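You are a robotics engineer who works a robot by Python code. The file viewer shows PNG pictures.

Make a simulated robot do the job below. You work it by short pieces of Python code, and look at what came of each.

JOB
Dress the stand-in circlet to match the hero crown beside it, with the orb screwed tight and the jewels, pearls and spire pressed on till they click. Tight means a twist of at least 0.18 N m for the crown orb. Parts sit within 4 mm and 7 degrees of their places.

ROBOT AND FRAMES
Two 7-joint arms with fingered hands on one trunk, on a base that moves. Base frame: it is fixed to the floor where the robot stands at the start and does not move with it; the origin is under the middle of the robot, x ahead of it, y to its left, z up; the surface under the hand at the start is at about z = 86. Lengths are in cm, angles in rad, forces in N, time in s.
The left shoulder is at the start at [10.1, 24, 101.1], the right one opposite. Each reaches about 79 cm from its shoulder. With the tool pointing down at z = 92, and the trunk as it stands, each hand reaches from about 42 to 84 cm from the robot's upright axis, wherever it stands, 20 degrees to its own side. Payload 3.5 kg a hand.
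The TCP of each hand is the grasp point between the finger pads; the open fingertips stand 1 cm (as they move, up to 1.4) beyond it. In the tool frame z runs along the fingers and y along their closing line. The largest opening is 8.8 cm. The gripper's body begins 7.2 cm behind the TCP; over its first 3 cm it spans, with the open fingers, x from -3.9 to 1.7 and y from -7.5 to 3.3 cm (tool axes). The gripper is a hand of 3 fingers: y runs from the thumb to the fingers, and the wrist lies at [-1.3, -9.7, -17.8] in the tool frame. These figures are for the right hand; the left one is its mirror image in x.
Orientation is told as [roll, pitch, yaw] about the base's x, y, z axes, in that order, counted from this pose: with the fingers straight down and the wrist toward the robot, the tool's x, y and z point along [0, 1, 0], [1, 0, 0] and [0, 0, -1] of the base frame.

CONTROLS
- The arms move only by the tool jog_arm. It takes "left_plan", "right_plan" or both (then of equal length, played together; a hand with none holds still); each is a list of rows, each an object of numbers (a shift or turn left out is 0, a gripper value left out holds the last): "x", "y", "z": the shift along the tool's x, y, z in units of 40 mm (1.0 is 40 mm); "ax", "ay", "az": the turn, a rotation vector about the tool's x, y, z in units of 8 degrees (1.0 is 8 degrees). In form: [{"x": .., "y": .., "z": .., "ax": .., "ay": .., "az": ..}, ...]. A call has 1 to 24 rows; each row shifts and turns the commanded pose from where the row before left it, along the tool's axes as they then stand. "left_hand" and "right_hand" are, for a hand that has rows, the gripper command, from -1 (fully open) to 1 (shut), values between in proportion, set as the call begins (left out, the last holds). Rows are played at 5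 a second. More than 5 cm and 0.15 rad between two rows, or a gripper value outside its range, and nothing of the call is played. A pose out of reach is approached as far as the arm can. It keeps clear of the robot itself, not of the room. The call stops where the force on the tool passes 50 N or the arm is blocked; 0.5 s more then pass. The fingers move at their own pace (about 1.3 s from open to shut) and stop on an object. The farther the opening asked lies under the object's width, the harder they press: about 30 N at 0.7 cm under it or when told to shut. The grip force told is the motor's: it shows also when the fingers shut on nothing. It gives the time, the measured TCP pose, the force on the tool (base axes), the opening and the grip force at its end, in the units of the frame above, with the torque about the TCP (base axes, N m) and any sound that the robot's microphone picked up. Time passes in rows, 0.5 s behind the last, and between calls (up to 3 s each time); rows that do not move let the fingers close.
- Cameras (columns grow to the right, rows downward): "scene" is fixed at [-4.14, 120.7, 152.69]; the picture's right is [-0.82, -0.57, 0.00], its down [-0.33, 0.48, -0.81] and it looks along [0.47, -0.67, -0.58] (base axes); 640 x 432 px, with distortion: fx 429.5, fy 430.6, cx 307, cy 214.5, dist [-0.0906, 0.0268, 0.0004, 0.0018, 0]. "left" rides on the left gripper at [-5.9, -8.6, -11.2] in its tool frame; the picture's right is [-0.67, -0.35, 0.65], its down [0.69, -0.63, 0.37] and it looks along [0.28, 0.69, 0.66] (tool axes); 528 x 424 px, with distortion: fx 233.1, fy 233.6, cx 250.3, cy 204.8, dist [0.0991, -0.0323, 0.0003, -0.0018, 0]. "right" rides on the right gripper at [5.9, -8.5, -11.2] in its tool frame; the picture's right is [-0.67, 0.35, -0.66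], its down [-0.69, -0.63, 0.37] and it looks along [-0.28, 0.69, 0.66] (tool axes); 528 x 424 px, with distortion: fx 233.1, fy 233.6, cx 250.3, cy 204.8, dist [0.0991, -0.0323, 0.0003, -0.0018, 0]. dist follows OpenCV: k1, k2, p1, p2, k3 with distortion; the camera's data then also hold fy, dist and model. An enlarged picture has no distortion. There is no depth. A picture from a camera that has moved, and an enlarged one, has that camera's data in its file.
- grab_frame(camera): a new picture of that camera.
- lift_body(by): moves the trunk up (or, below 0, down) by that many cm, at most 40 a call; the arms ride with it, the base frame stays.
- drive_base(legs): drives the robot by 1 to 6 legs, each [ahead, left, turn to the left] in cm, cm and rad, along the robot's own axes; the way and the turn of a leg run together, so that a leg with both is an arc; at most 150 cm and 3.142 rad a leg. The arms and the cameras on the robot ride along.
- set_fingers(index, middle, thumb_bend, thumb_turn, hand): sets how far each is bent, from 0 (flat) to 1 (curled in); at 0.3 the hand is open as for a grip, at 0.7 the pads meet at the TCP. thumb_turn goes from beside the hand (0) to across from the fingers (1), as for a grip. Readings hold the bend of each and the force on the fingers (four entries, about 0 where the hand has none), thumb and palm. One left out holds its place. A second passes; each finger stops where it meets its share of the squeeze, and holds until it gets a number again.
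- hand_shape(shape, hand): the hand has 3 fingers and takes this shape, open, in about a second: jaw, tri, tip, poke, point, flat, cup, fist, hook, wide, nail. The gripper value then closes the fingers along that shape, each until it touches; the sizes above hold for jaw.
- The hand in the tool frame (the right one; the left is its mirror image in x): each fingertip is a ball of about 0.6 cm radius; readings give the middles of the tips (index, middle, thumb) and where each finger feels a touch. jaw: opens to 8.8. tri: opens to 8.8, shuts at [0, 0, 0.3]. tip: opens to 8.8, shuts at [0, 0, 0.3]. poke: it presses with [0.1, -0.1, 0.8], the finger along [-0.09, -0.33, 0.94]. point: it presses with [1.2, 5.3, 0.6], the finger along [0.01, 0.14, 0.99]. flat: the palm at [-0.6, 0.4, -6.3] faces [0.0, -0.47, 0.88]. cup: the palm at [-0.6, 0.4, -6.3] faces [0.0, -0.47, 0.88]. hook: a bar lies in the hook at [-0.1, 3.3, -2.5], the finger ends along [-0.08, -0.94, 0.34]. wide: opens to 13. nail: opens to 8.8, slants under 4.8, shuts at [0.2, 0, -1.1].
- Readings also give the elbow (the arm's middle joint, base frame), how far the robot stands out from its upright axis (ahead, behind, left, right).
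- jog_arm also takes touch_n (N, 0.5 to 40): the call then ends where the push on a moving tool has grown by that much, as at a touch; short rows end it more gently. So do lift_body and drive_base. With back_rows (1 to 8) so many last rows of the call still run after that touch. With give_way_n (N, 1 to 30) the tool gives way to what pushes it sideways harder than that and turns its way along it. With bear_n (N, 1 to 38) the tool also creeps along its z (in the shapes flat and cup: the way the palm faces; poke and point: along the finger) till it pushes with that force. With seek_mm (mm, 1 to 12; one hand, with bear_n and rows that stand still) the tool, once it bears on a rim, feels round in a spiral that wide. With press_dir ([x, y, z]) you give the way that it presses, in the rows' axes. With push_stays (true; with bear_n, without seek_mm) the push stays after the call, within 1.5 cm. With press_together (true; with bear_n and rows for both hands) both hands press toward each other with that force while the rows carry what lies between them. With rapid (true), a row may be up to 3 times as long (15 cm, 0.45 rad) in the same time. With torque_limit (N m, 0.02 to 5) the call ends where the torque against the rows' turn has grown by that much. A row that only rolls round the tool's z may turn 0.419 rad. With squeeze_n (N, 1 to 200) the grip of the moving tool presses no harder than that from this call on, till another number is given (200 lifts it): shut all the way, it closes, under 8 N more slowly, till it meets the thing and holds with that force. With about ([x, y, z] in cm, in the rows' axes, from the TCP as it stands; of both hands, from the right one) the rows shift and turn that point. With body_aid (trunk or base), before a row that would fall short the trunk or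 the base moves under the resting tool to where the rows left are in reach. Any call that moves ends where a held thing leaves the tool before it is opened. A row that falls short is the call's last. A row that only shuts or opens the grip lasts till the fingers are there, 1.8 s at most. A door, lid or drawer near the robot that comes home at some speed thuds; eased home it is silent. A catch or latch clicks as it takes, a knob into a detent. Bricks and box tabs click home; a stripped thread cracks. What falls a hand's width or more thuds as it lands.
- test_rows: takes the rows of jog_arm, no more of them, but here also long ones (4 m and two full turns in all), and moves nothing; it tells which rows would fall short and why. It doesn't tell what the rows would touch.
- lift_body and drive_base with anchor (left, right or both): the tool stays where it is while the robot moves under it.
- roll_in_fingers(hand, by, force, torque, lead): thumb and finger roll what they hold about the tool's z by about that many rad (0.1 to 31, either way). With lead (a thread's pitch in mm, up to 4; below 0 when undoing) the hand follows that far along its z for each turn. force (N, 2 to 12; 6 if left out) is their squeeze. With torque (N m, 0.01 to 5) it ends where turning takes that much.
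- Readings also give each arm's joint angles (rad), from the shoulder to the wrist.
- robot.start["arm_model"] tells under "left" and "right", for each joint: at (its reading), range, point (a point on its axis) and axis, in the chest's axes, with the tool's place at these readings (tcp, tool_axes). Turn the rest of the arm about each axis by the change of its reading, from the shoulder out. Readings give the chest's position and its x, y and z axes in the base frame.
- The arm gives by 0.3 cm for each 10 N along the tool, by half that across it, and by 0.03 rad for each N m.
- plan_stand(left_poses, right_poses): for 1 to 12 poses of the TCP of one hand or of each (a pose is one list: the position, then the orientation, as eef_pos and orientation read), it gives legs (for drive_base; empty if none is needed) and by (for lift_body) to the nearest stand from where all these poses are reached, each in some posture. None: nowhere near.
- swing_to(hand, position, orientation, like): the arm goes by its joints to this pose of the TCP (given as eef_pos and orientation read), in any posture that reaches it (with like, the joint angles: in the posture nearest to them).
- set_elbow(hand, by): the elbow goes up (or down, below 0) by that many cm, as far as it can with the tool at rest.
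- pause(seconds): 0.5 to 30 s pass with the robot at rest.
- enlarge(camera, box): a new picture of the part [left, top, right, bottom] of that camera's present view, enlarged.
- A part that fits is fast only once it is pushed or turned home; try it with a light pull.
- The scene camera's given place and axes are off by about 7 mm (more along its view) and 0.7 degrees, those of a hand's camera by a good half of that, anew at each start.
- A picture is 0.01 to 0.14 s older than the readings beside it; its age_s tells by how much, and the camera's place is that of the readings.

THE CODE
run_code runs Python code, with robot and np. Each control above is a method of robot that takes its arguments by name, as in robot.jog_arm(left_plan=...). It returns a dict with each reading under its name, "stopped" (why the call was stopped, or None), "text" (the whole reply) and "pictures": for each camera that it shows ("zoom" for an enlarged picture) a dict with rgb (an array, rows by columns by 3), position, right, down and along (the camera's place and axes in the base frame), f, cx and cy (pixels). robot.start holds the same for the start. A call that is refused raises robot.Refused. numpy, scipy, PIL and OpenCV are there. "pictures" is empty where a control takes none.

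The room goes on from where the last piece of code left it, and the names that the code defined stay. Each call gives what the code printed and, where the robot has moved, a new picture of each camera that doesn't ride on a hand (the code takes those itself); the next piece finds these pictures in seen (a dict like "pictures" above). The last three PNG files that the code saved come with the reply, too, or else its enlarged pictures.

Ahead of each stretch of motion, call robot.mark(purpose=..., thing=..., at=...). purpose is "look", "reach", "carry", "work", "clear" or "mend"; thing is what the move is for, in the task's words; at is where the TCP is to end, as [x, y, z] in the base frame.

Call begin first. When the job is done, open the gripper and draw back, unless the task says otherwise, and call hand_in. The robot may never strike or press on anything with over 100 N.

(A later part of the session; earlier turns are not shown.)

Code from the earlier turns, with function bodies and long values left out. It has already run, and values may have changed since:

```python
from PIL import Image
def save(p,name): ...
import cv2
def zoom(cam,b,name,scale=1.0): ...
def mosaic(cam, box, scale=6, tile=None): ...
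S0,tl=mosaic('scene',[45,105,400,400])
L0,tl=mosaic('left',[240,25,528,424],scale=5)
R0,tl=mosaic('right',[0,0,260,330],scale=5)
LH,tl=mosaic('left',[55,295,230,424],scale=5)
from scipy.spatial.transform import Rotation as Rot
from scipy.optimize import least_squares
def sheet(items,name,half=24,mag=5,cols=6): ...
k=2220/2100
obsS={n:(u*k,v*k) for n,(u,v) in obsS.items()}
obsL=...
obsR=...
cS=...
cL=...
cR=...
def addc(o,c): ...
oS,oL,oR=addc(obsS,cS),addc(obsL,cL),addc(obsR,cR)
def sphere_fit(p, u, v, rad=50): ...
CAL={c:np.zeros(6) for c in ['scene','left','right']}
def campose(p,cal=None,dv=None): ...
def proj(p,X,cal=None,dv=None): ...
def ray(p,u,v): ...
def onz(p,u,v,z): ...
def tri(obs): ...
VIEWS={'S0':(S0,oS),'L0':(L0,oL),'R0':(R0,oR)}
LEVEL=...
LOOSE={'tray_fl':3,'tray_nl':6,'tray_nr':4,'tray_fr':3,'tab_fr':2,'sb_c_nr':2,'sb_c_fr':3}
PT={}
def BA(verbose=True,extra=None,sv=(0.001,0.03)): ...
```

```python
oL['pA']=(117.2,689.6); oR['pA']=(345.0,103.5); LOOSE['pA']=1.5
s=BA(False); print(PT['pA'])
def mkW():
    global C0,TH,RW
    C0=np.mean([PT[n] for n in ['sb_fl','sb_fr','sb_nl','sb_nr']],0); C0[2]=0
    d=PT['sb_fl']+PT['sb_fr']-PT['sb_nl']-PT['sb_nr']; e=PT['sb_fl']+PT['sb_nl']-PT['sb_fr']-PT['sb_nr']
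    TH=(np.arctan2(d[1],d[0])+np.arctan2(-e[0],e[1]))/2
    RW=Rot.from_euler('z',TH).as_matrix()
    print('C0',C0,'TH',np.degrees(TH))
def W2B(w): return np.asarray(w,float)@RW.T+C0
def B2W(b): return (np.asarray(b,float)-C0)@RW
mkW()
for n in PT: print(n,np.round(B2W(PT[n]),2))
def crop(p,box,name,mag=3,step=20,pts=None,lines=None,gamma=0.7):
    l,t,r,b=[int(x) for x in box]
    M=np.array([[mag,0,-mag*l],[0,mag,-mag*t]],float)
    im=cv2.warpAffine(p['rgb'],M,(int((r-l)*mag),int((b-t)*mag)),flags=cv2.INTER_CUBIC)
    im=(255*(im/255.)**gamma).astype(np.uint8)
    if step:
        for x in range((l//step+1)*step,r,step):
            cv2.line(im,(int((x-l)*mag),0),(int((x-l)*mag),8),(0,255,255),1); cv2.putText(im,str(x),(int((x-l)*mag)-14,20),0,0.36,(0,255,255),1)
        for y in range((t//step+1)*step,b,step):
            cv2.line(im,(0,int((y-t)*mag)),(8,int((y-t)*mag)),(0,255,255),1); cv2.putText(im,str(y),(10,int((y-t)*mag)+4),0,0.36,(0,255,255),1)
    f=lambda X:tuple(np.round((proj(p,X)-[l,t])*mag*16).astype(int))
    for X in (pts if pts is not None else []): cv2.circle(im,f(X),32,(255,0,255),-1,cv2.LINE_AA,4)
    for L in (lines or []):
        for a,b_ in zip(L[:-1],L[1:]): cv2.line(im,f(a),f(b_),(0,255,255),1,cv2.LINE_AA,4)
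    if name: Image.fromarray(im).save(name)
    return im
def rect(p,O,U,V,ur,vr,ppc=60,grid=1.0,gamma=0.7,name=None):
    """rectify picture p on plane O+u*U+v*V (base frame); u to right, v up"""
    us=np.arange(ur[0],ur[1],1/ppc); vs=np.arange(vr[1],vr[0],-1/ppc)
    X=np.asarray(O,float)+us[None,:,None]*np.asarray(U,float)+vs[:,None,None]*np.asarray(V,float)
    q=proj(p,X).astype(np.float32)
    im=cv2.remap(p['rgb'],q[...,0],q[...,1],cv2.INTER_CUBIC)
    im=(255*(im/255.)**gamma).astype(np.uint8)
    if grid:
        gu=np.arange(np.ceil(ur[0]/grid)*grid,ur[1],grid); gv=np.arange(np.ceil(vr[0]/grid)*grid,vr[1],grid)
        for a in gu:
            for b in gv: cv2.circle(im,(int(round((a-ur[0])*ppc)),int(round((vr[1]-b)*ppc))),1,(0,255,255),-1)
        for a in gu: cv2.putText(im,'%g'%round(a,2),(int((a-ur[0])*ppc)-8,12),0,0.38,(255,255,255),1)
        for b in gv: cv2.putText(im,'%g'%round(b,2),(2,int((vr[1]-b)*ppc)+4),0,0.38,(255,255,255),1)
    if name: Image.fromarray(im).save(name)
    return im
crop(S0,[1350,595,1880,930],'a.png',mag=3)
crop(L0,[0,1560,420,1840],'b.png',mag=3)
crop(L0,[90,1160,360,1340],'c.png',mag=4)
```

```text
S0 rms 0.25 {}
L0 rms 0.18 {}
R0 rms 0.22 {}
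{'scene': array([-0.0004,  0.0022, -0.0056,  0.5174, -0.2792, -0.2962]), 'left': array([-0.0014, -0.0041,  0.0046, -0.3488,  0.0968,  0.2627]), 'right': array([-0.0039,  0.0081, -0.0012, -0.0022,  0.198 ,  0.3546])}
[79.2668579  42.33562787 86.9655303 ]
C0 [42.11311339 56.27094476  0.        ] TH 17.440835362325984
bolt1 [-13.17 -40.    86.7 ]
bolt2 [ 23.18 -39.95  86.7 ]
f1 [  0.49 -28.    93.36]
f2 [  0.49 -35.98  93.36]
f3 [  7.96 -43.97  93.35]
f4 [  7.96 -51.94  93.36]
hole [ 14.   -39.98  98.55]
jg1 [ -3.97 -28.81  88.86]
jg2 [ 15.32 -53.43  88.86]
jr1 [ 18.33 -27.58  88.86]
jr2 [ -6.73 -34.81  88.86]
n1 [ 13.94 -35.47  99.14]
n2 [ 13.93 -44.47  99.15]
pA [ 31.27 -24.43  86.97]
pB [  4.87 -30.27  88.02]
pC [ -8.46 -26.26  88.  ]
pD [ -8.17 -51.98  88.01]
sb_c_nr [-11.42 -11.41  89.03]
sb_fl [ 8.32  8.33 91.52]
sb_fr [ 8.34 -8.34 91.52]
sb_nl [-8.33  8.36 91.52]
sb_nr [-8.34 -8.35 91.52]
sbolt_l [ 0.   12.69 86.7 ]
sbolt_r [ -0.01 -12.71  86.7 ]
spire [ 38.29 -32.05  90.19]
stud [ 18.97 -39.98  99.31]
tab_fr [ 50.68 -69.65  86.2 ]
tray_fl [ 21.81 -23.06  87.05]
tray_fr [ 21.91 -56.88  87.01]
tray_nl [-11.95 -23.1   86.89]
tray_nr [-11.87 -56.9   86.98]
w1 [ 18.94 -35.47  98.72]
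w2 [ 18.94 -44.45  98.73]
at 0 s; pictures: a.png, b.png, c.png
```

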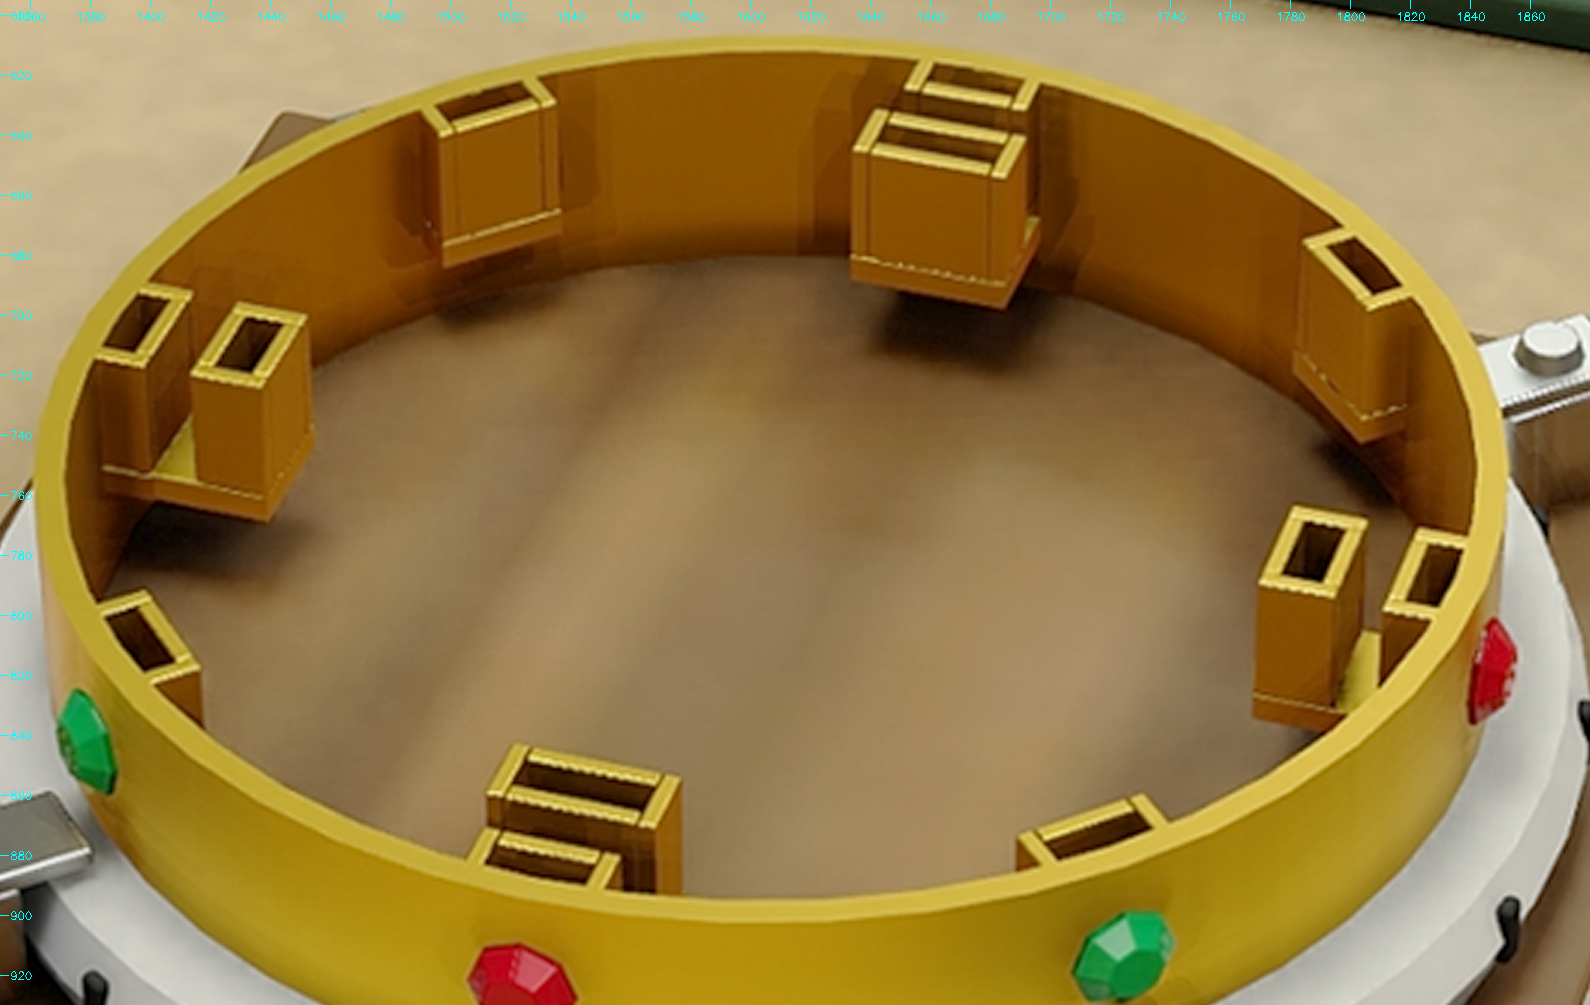

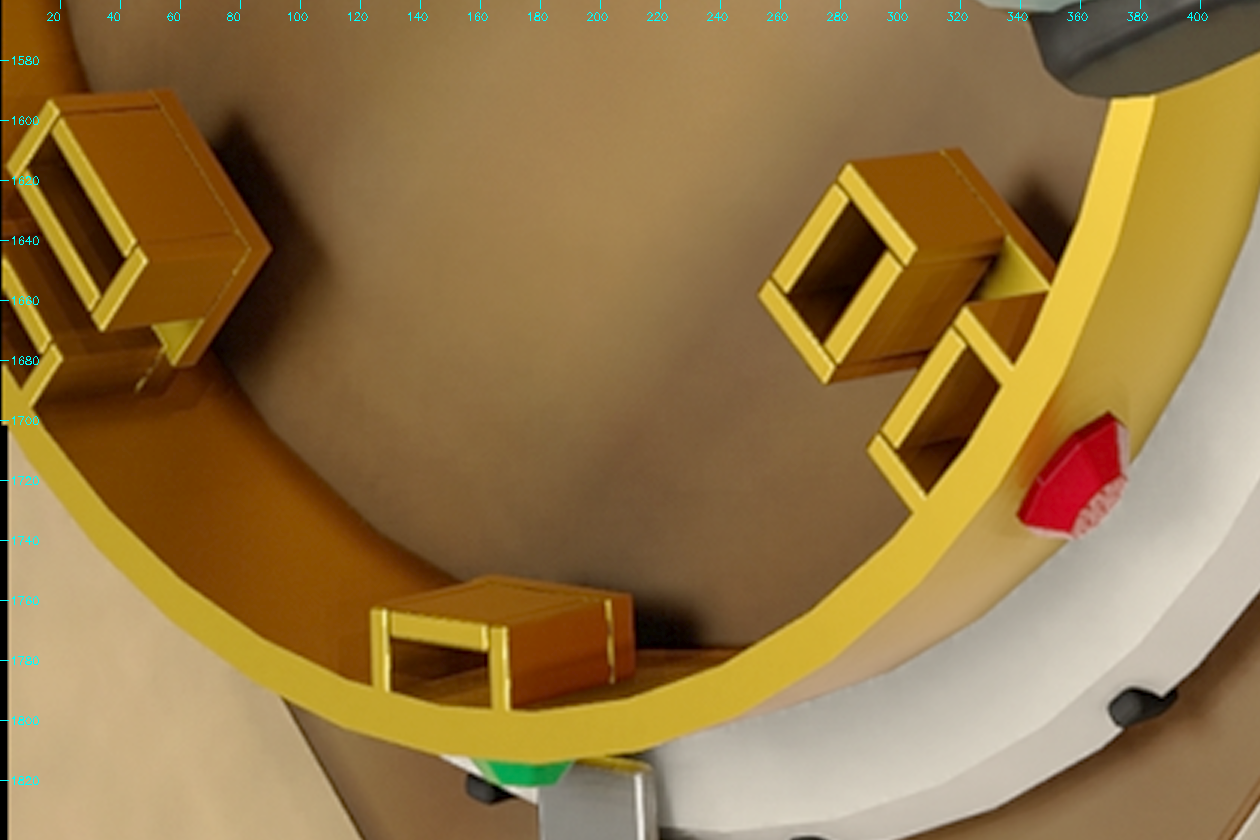

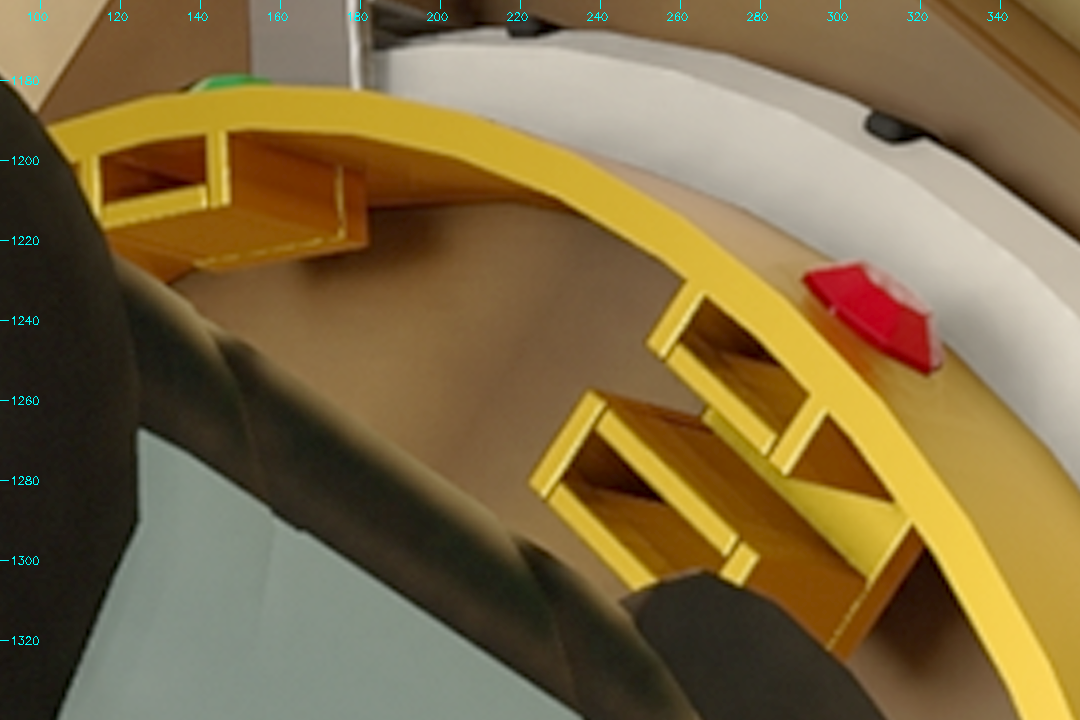

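```python
for n,(u,v) in {'aF_om':(243,303),'aF_im':(307,313),'aF_ip':(263,389),'aF_op':(192,376),'aR_op':(877,109),'aR_om':(1027,133),'aR_im':(1006,181),'aR_ip':(851,152),
 'aN_im':(1296,505),'aN_om':(1368,517),'aN_op':(1338,598),'aN_ip':(1257,584),'aL_ip':(516,743),'aL_im':(682,776),'aL_om':(657,827),'aL_op':(486,793)}.items(): oS[n]=(1350+u/3,595+v/3)
for n,(u,v) in {'aN_im':(848,163),'aN_om':(917,249),'aN_op':(827,384),'aN_ip':(757,293),'aL_ip':(53,99),'aL_im':(149,260),'aL_om':(102,332),'aL_op':(6,166)}.items(): oL[n]=(u/3,1560+v/3)
for n,(u,v) in {'aR_op':(592,390),'aR_ip':(529,482),'aR_om':(758,556)}.items(): oL[n]=(90+u/4,1160+v/4)
SK=[n for n in oS if n[0]=='a' and n[2]=='_']
LEVEL.append(SK)
s=BA(False); mkW()
for n in SK: print(n,np.round(B2W(PT[n]),2))
zs=PT['aN_im'][2]
ex,ey,ez=RW[:,0],RW[:,1],np.array([0,0,1.])
rect(S0,W2B([0,0,zs]),-ey,ex,(-10,10),(-10,10),ppc=60,name='a.png')
rect(L0,W2B([0,0,zs]),-ey,ex,(-10,10),(-10,10),ppc=60,name='b.png')
ims=[rect(p,W2B([x,-40,0]),-ey,ez,(-10,10),(86,101),ppc=40) for p,x in [(R0,18.94),(R0,13.95),(L0,18.94),(L0,13.95)]]
Image.fromarray(np.vstack([np.hstack(ims[:2]),np.hstack(ims[2:])])).save('c.png')
```

```text
S0 rms 0.27 {}
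L0 rms 0.18 {}
R0 rms 0.21 {}
{'scene': array([-0.0005,  0.002 , -0.0053,  0.513 , -0.2918, -0.31  ]), 'left': array([-0.0015, -0.0046,  0.0048, -0.3469,  0.0914,  0.2565]), 'right': array([-0.0037,  0.0081, -0.0009, -0.0112,  0.1987,  0.3589])}
C0 [42.12085608 56.28936623  0.        ] TH 17.43098840368909
aF_om [ 7.59 -0.82 93.73]
aF_im [ 6.71 -0.87 93.73]
aF_ip [ 6.65  0.88 93.73]
aF_op [ 7.63  0.9  93.73]
aR_op [ 1.06 -7.7  93.73]
aR_om [-1.07 -7.7  93.74]
aR_im [-1.12 -6.6  93.73]
aR_ip [ 1.09 -6.7  93.71]
aN_im [-6.72 -0.83 93.74]
aN_om [-7.69 -0.84 93.74]
aN_op [-7.71  0.8  93.72]
aN_ip [-6.69  0.84 93.72]
aL_ip [ 1.05  6.7  93.72]
aL_im [-1.08  6.68 93.73]
aL_om [-1.1   7.69 93.73]
aL_op [ 1.07  7.71 93.72]
at 0 s; pictures: a.png, b.png, c.png
```

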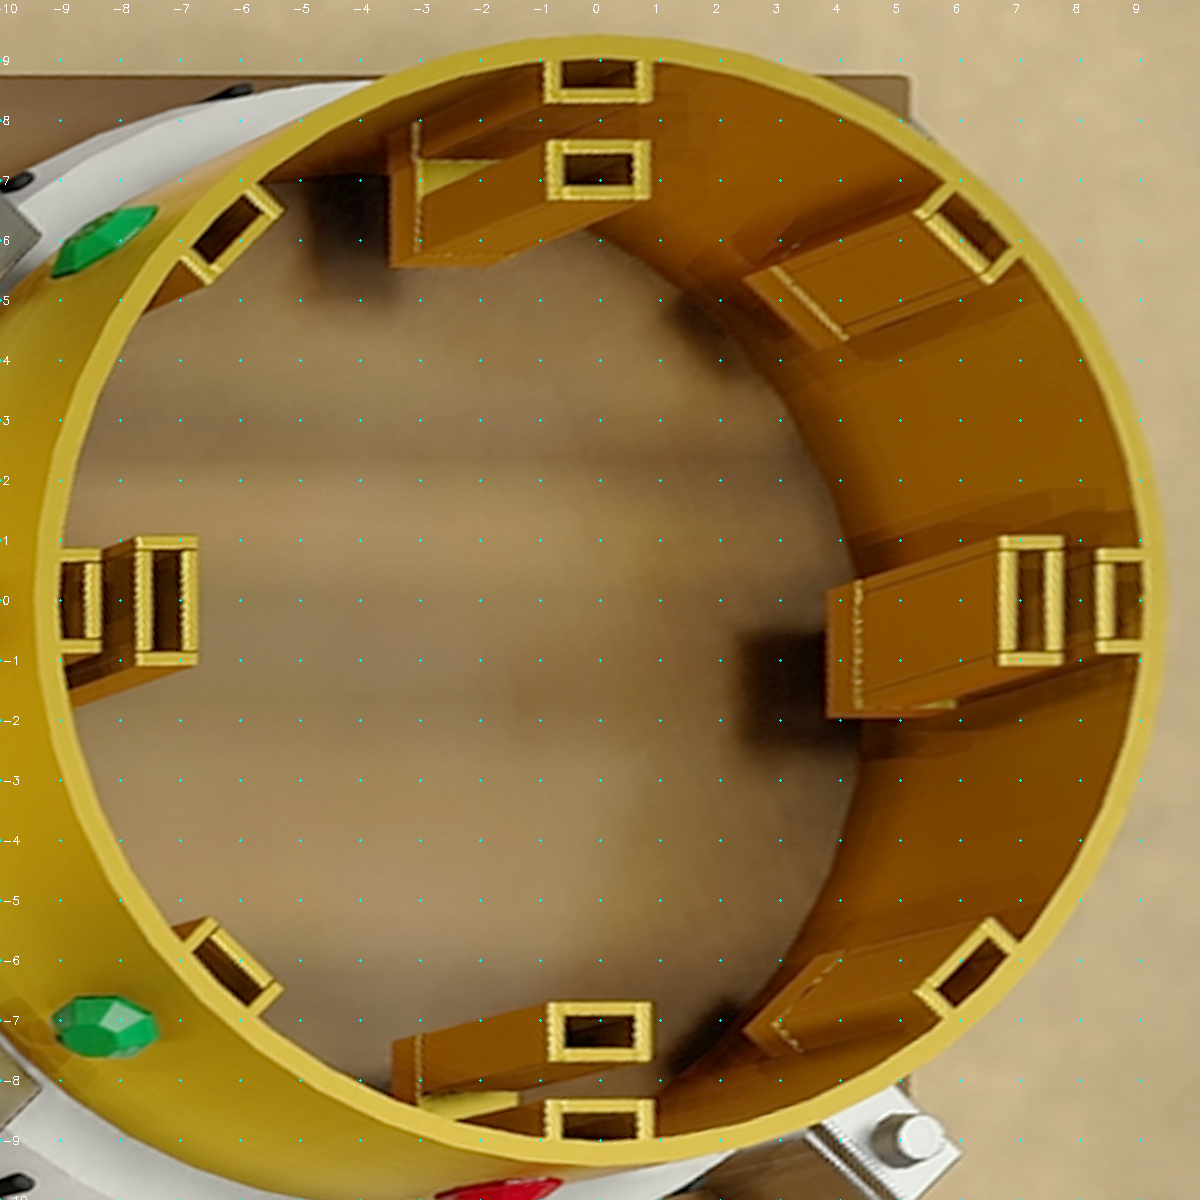

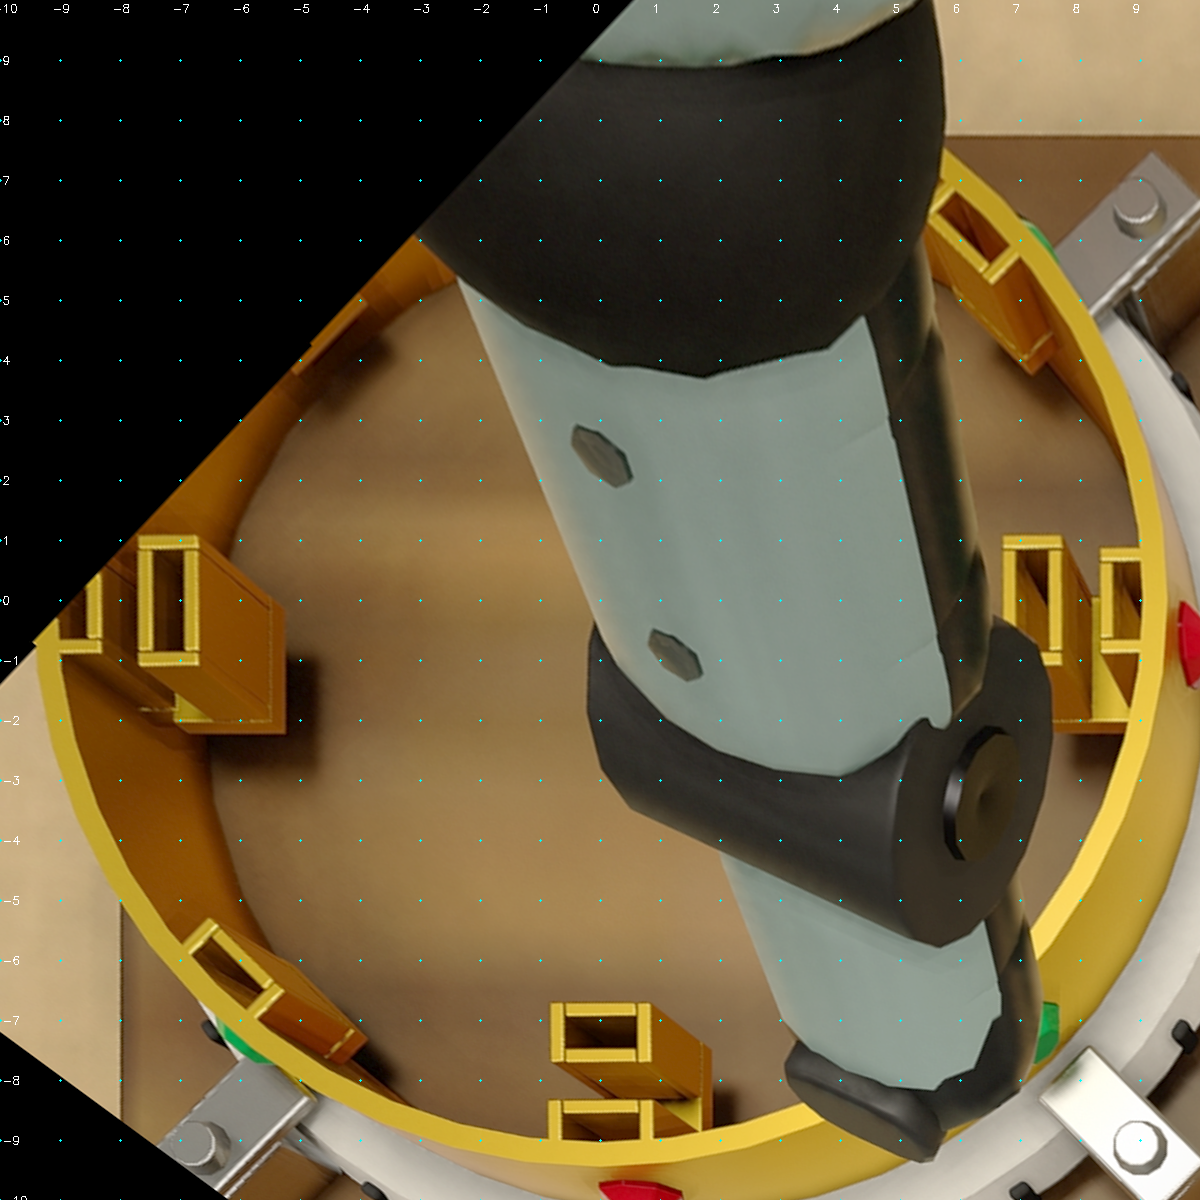

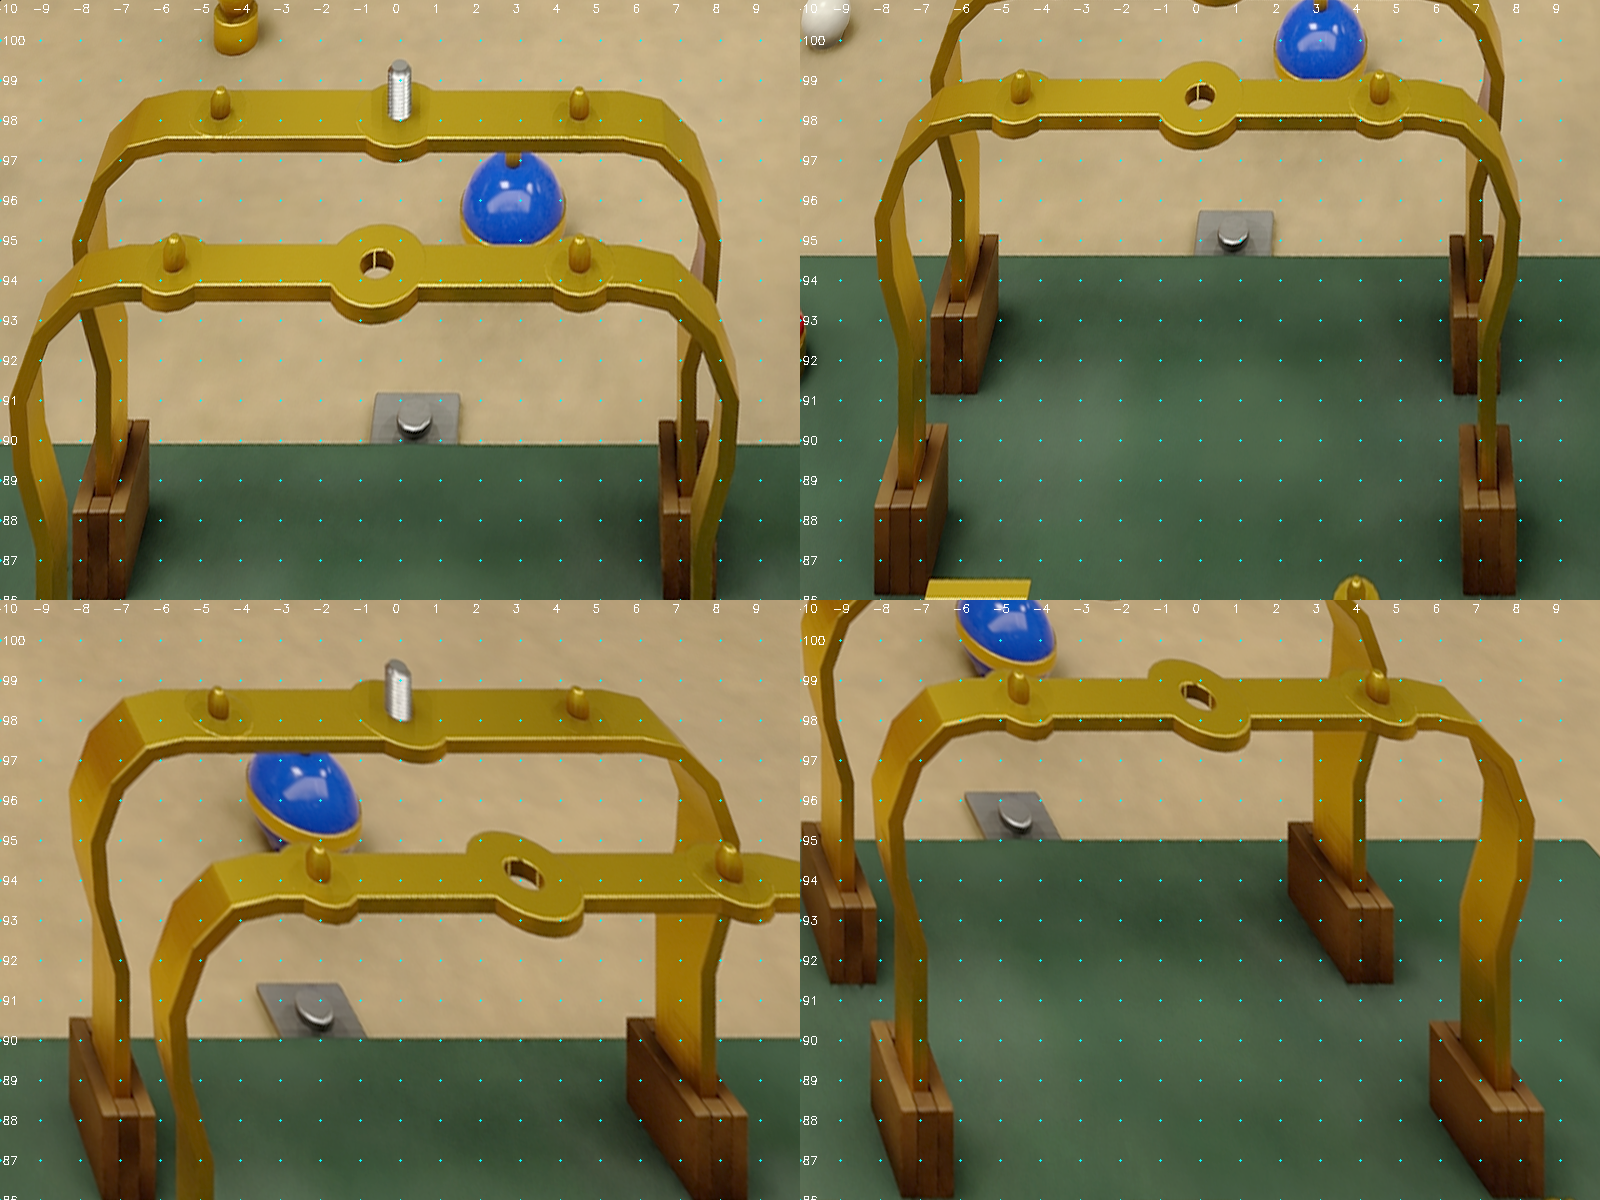

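```python
ims=[rect(p,W2B([x,y,0]),-ey,ez,(-3,3),(86.5,94.5),ppc=65,grid=0.5) for p,x,y in [(R0,0.5,-36),(R0,0.5,-44),(R0,7.96,-36),(R0,7.96,-28),(L0,0.5,-28),(L0,0.5,-52),(L0,7.96,-36),(L0,7.96,-28)]]
Image.fromarray(np.vstack([np.hstack(ims[:4]),np.hstack(ims[4:])])).save('a.png')
ims=[rect(S0,W2B([x,y,0]),-ex,ez,(-2,2),(86,94.5),ppc=65,grid=0.5) for x,y in [(0.5,-28),(7.96,-28),(-3.97,-28.81),(-8.46,-26.26),(38.29,-32.05),(18.94,-32.8)]]
Image.fromarray(np.hstack(ims)).save('b.png')
crop(S0,[200,780,1080,1500],'c.png',mag=1.8,step=50)
```

```text
at 0 s; pictures: a.png, b.png, c.png
```

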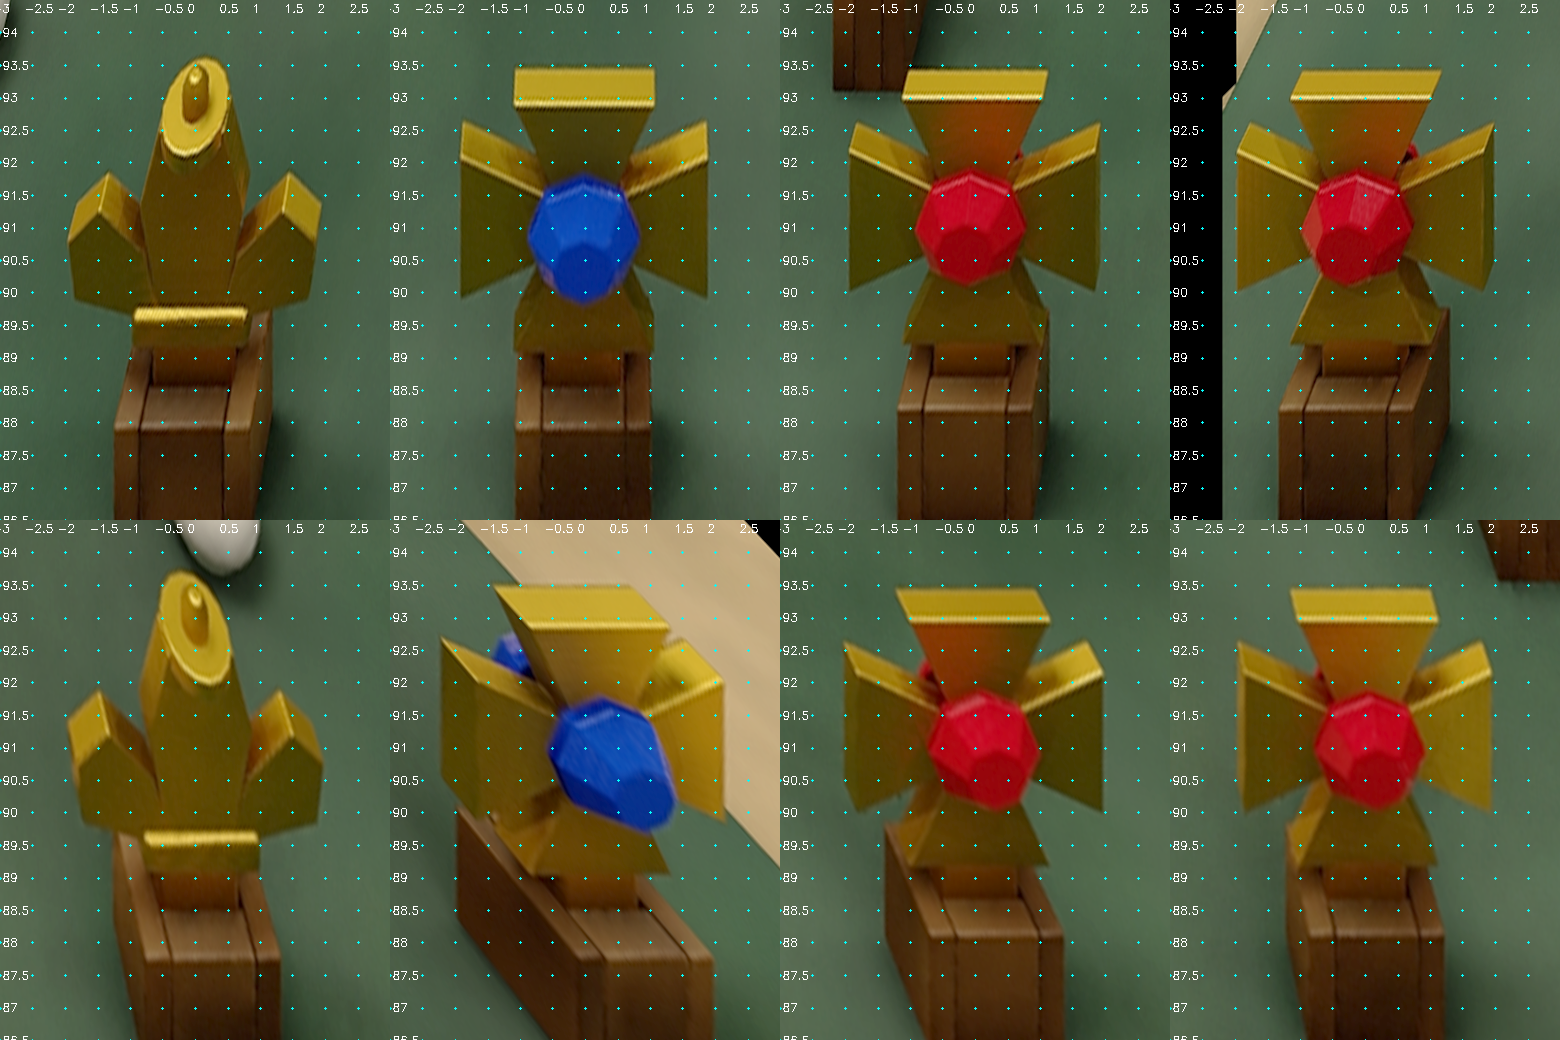

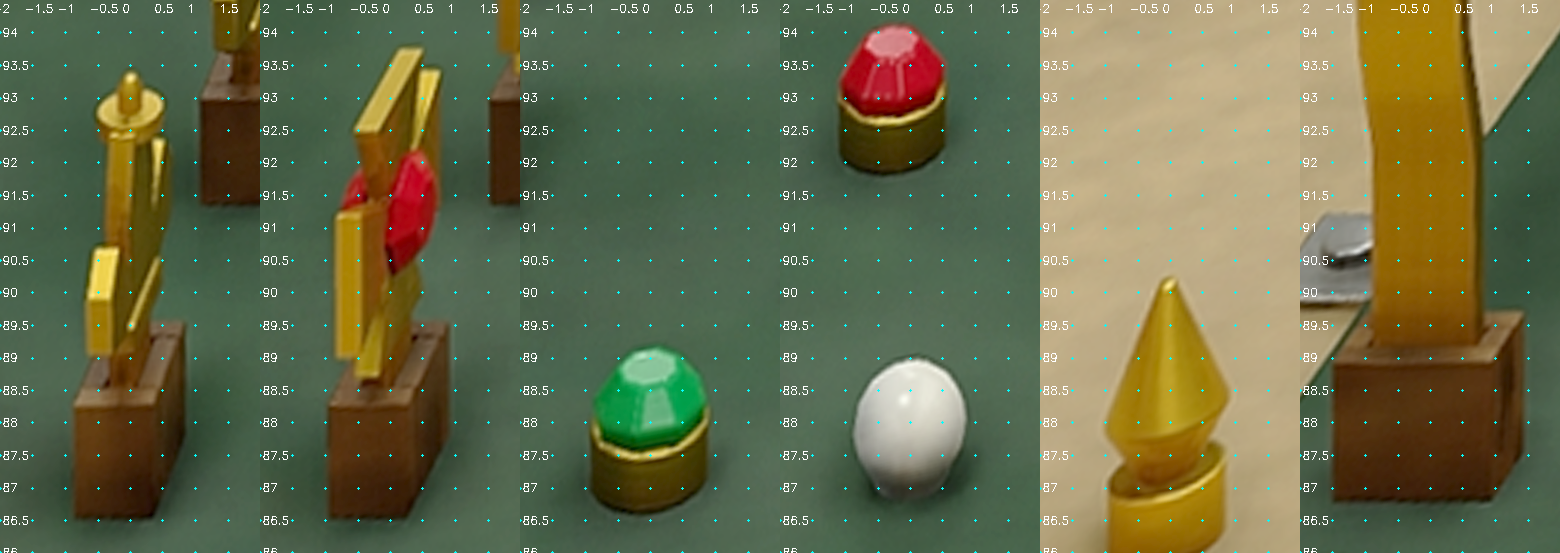

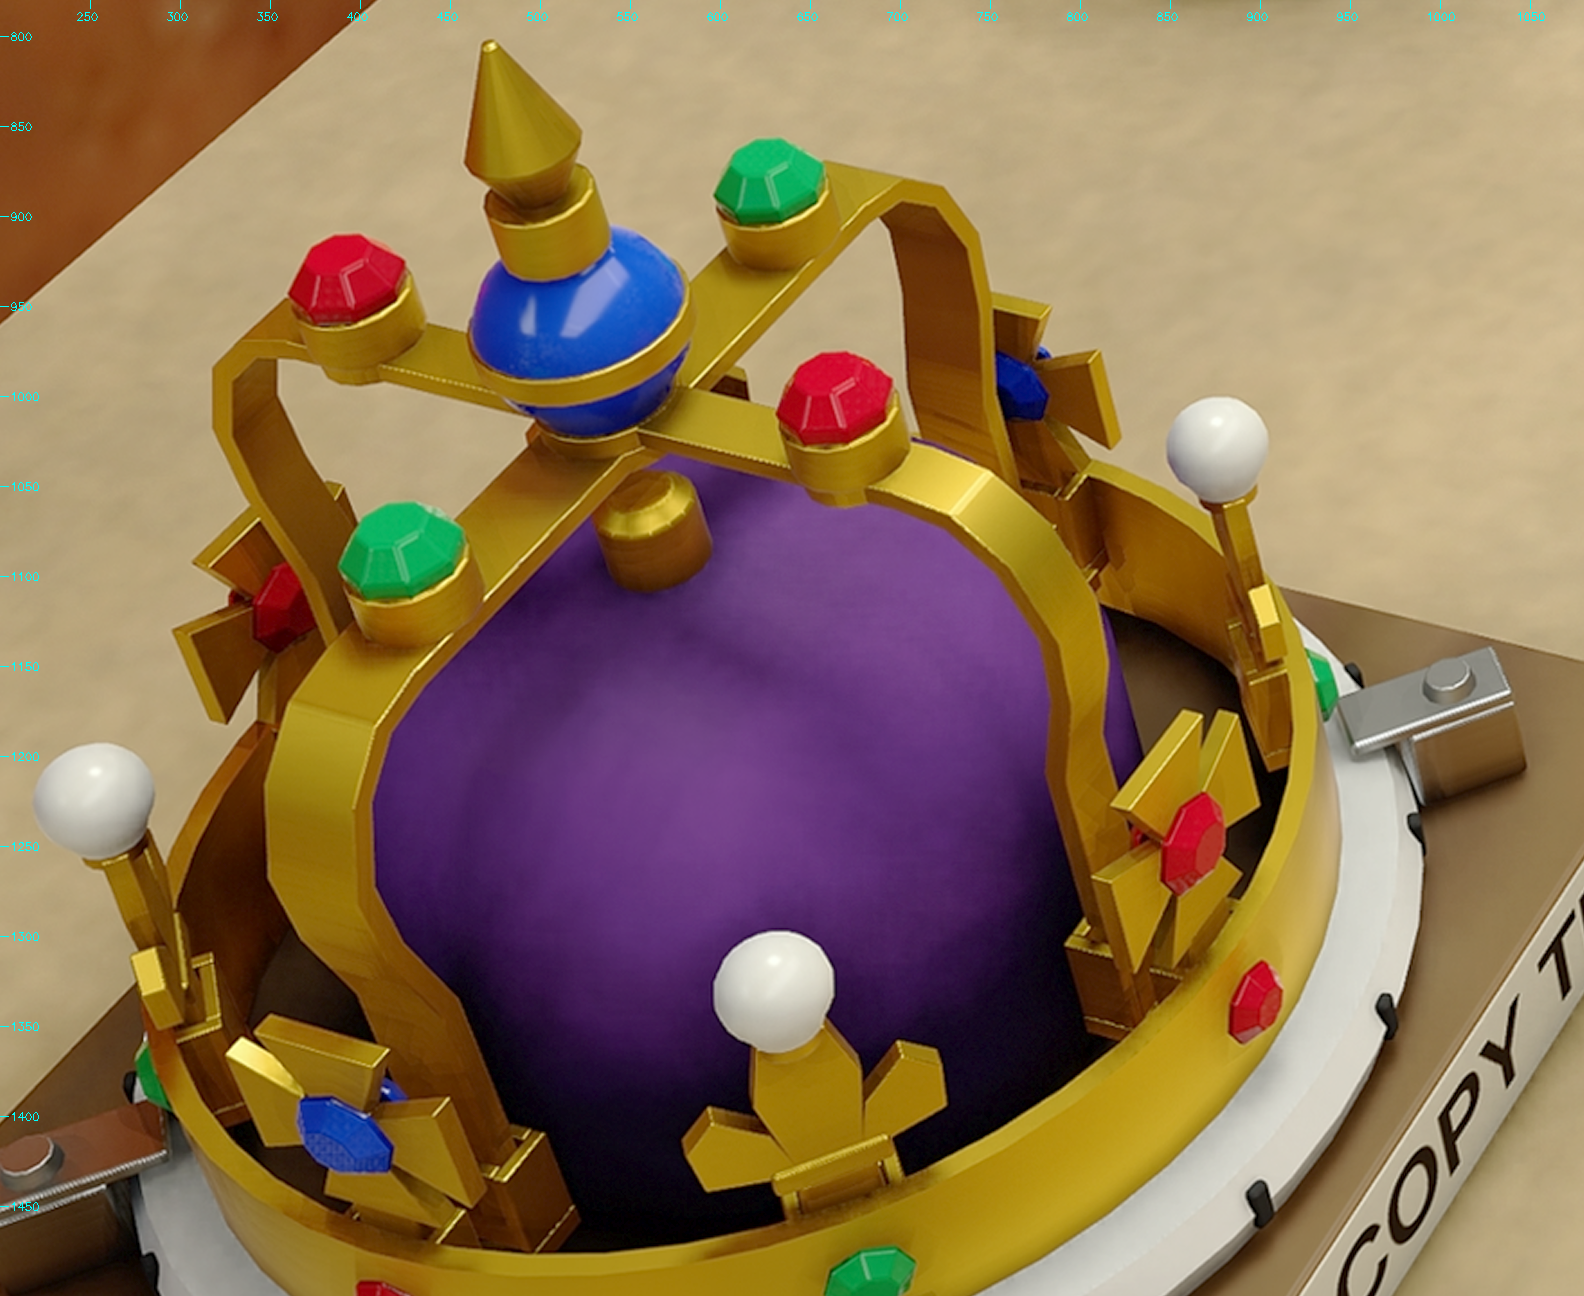

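```python
f=lambda u,v:(200+u/1.8,780+v/1.8)
for n,a,b in [('pearlNR',(1217,449),(400,405)),('redN',(835,372),(161,502)),('redF',(347,254),(154,313)),('greenL',(400,524),(118,480)),('greenR',(768,157),(218,317)),('bolt',(1447,675),(580,392))]:
    X,e=tri([(S0,*f(*a)),(LH,*b)]); print(n,np.round(B2W(X),2),e)
for n,a in [('pNL',(774,990)),('pFL',(95,799)),('pNR',(1217,449))]: print(n,np.round(B2W(onz(S0,*f(*a),98.6)),2))
def axis_h(p,u,v,xy):
    C,d=ray(p,u,v); t=((np.array(xy[:2])-C[:2])@d[:2])/(d[:2]@d[:2]); return C+t*d
crop(S0,[740,440,1100,790],'a.png',mag=3)
crop(S0,[1060,230,1420,500],'b.png',mag=4)
Image.fromarray(np.hstack([crop(L0,[260,350,380,470],None,mag=6),crop(R0,[660,350,780,470],None,mag=6)])).save('c.png')
```

```text
pearlNR [14.74 26.78 98.4 ] [ 0.  0. -0. -0.]
redN [ 16.44  32.85 104.95] [-0.5 -0.6  0.9  0.7]
redF [ 25.34  32.89 104.95] [ 0.3  0.5 -0.7 -0.6]
greenL [ 20.93  37.34 104.52] [-0.2 -0.3  0.5  0.4]
greenR [ 20.92  28.39 104.54] [-0. -0.  0.  0.]
bolt [12.68 24.58 91.45] [-0.2 -0.2  0.3  0.3]
pNL [14.61 39.3  98.6 ]
pFL [26.97 39.28 98.6 ]
pNR [14.59 26.96 98.6 ]
at 0 s; pictures: a.png, b.png, c.png
```

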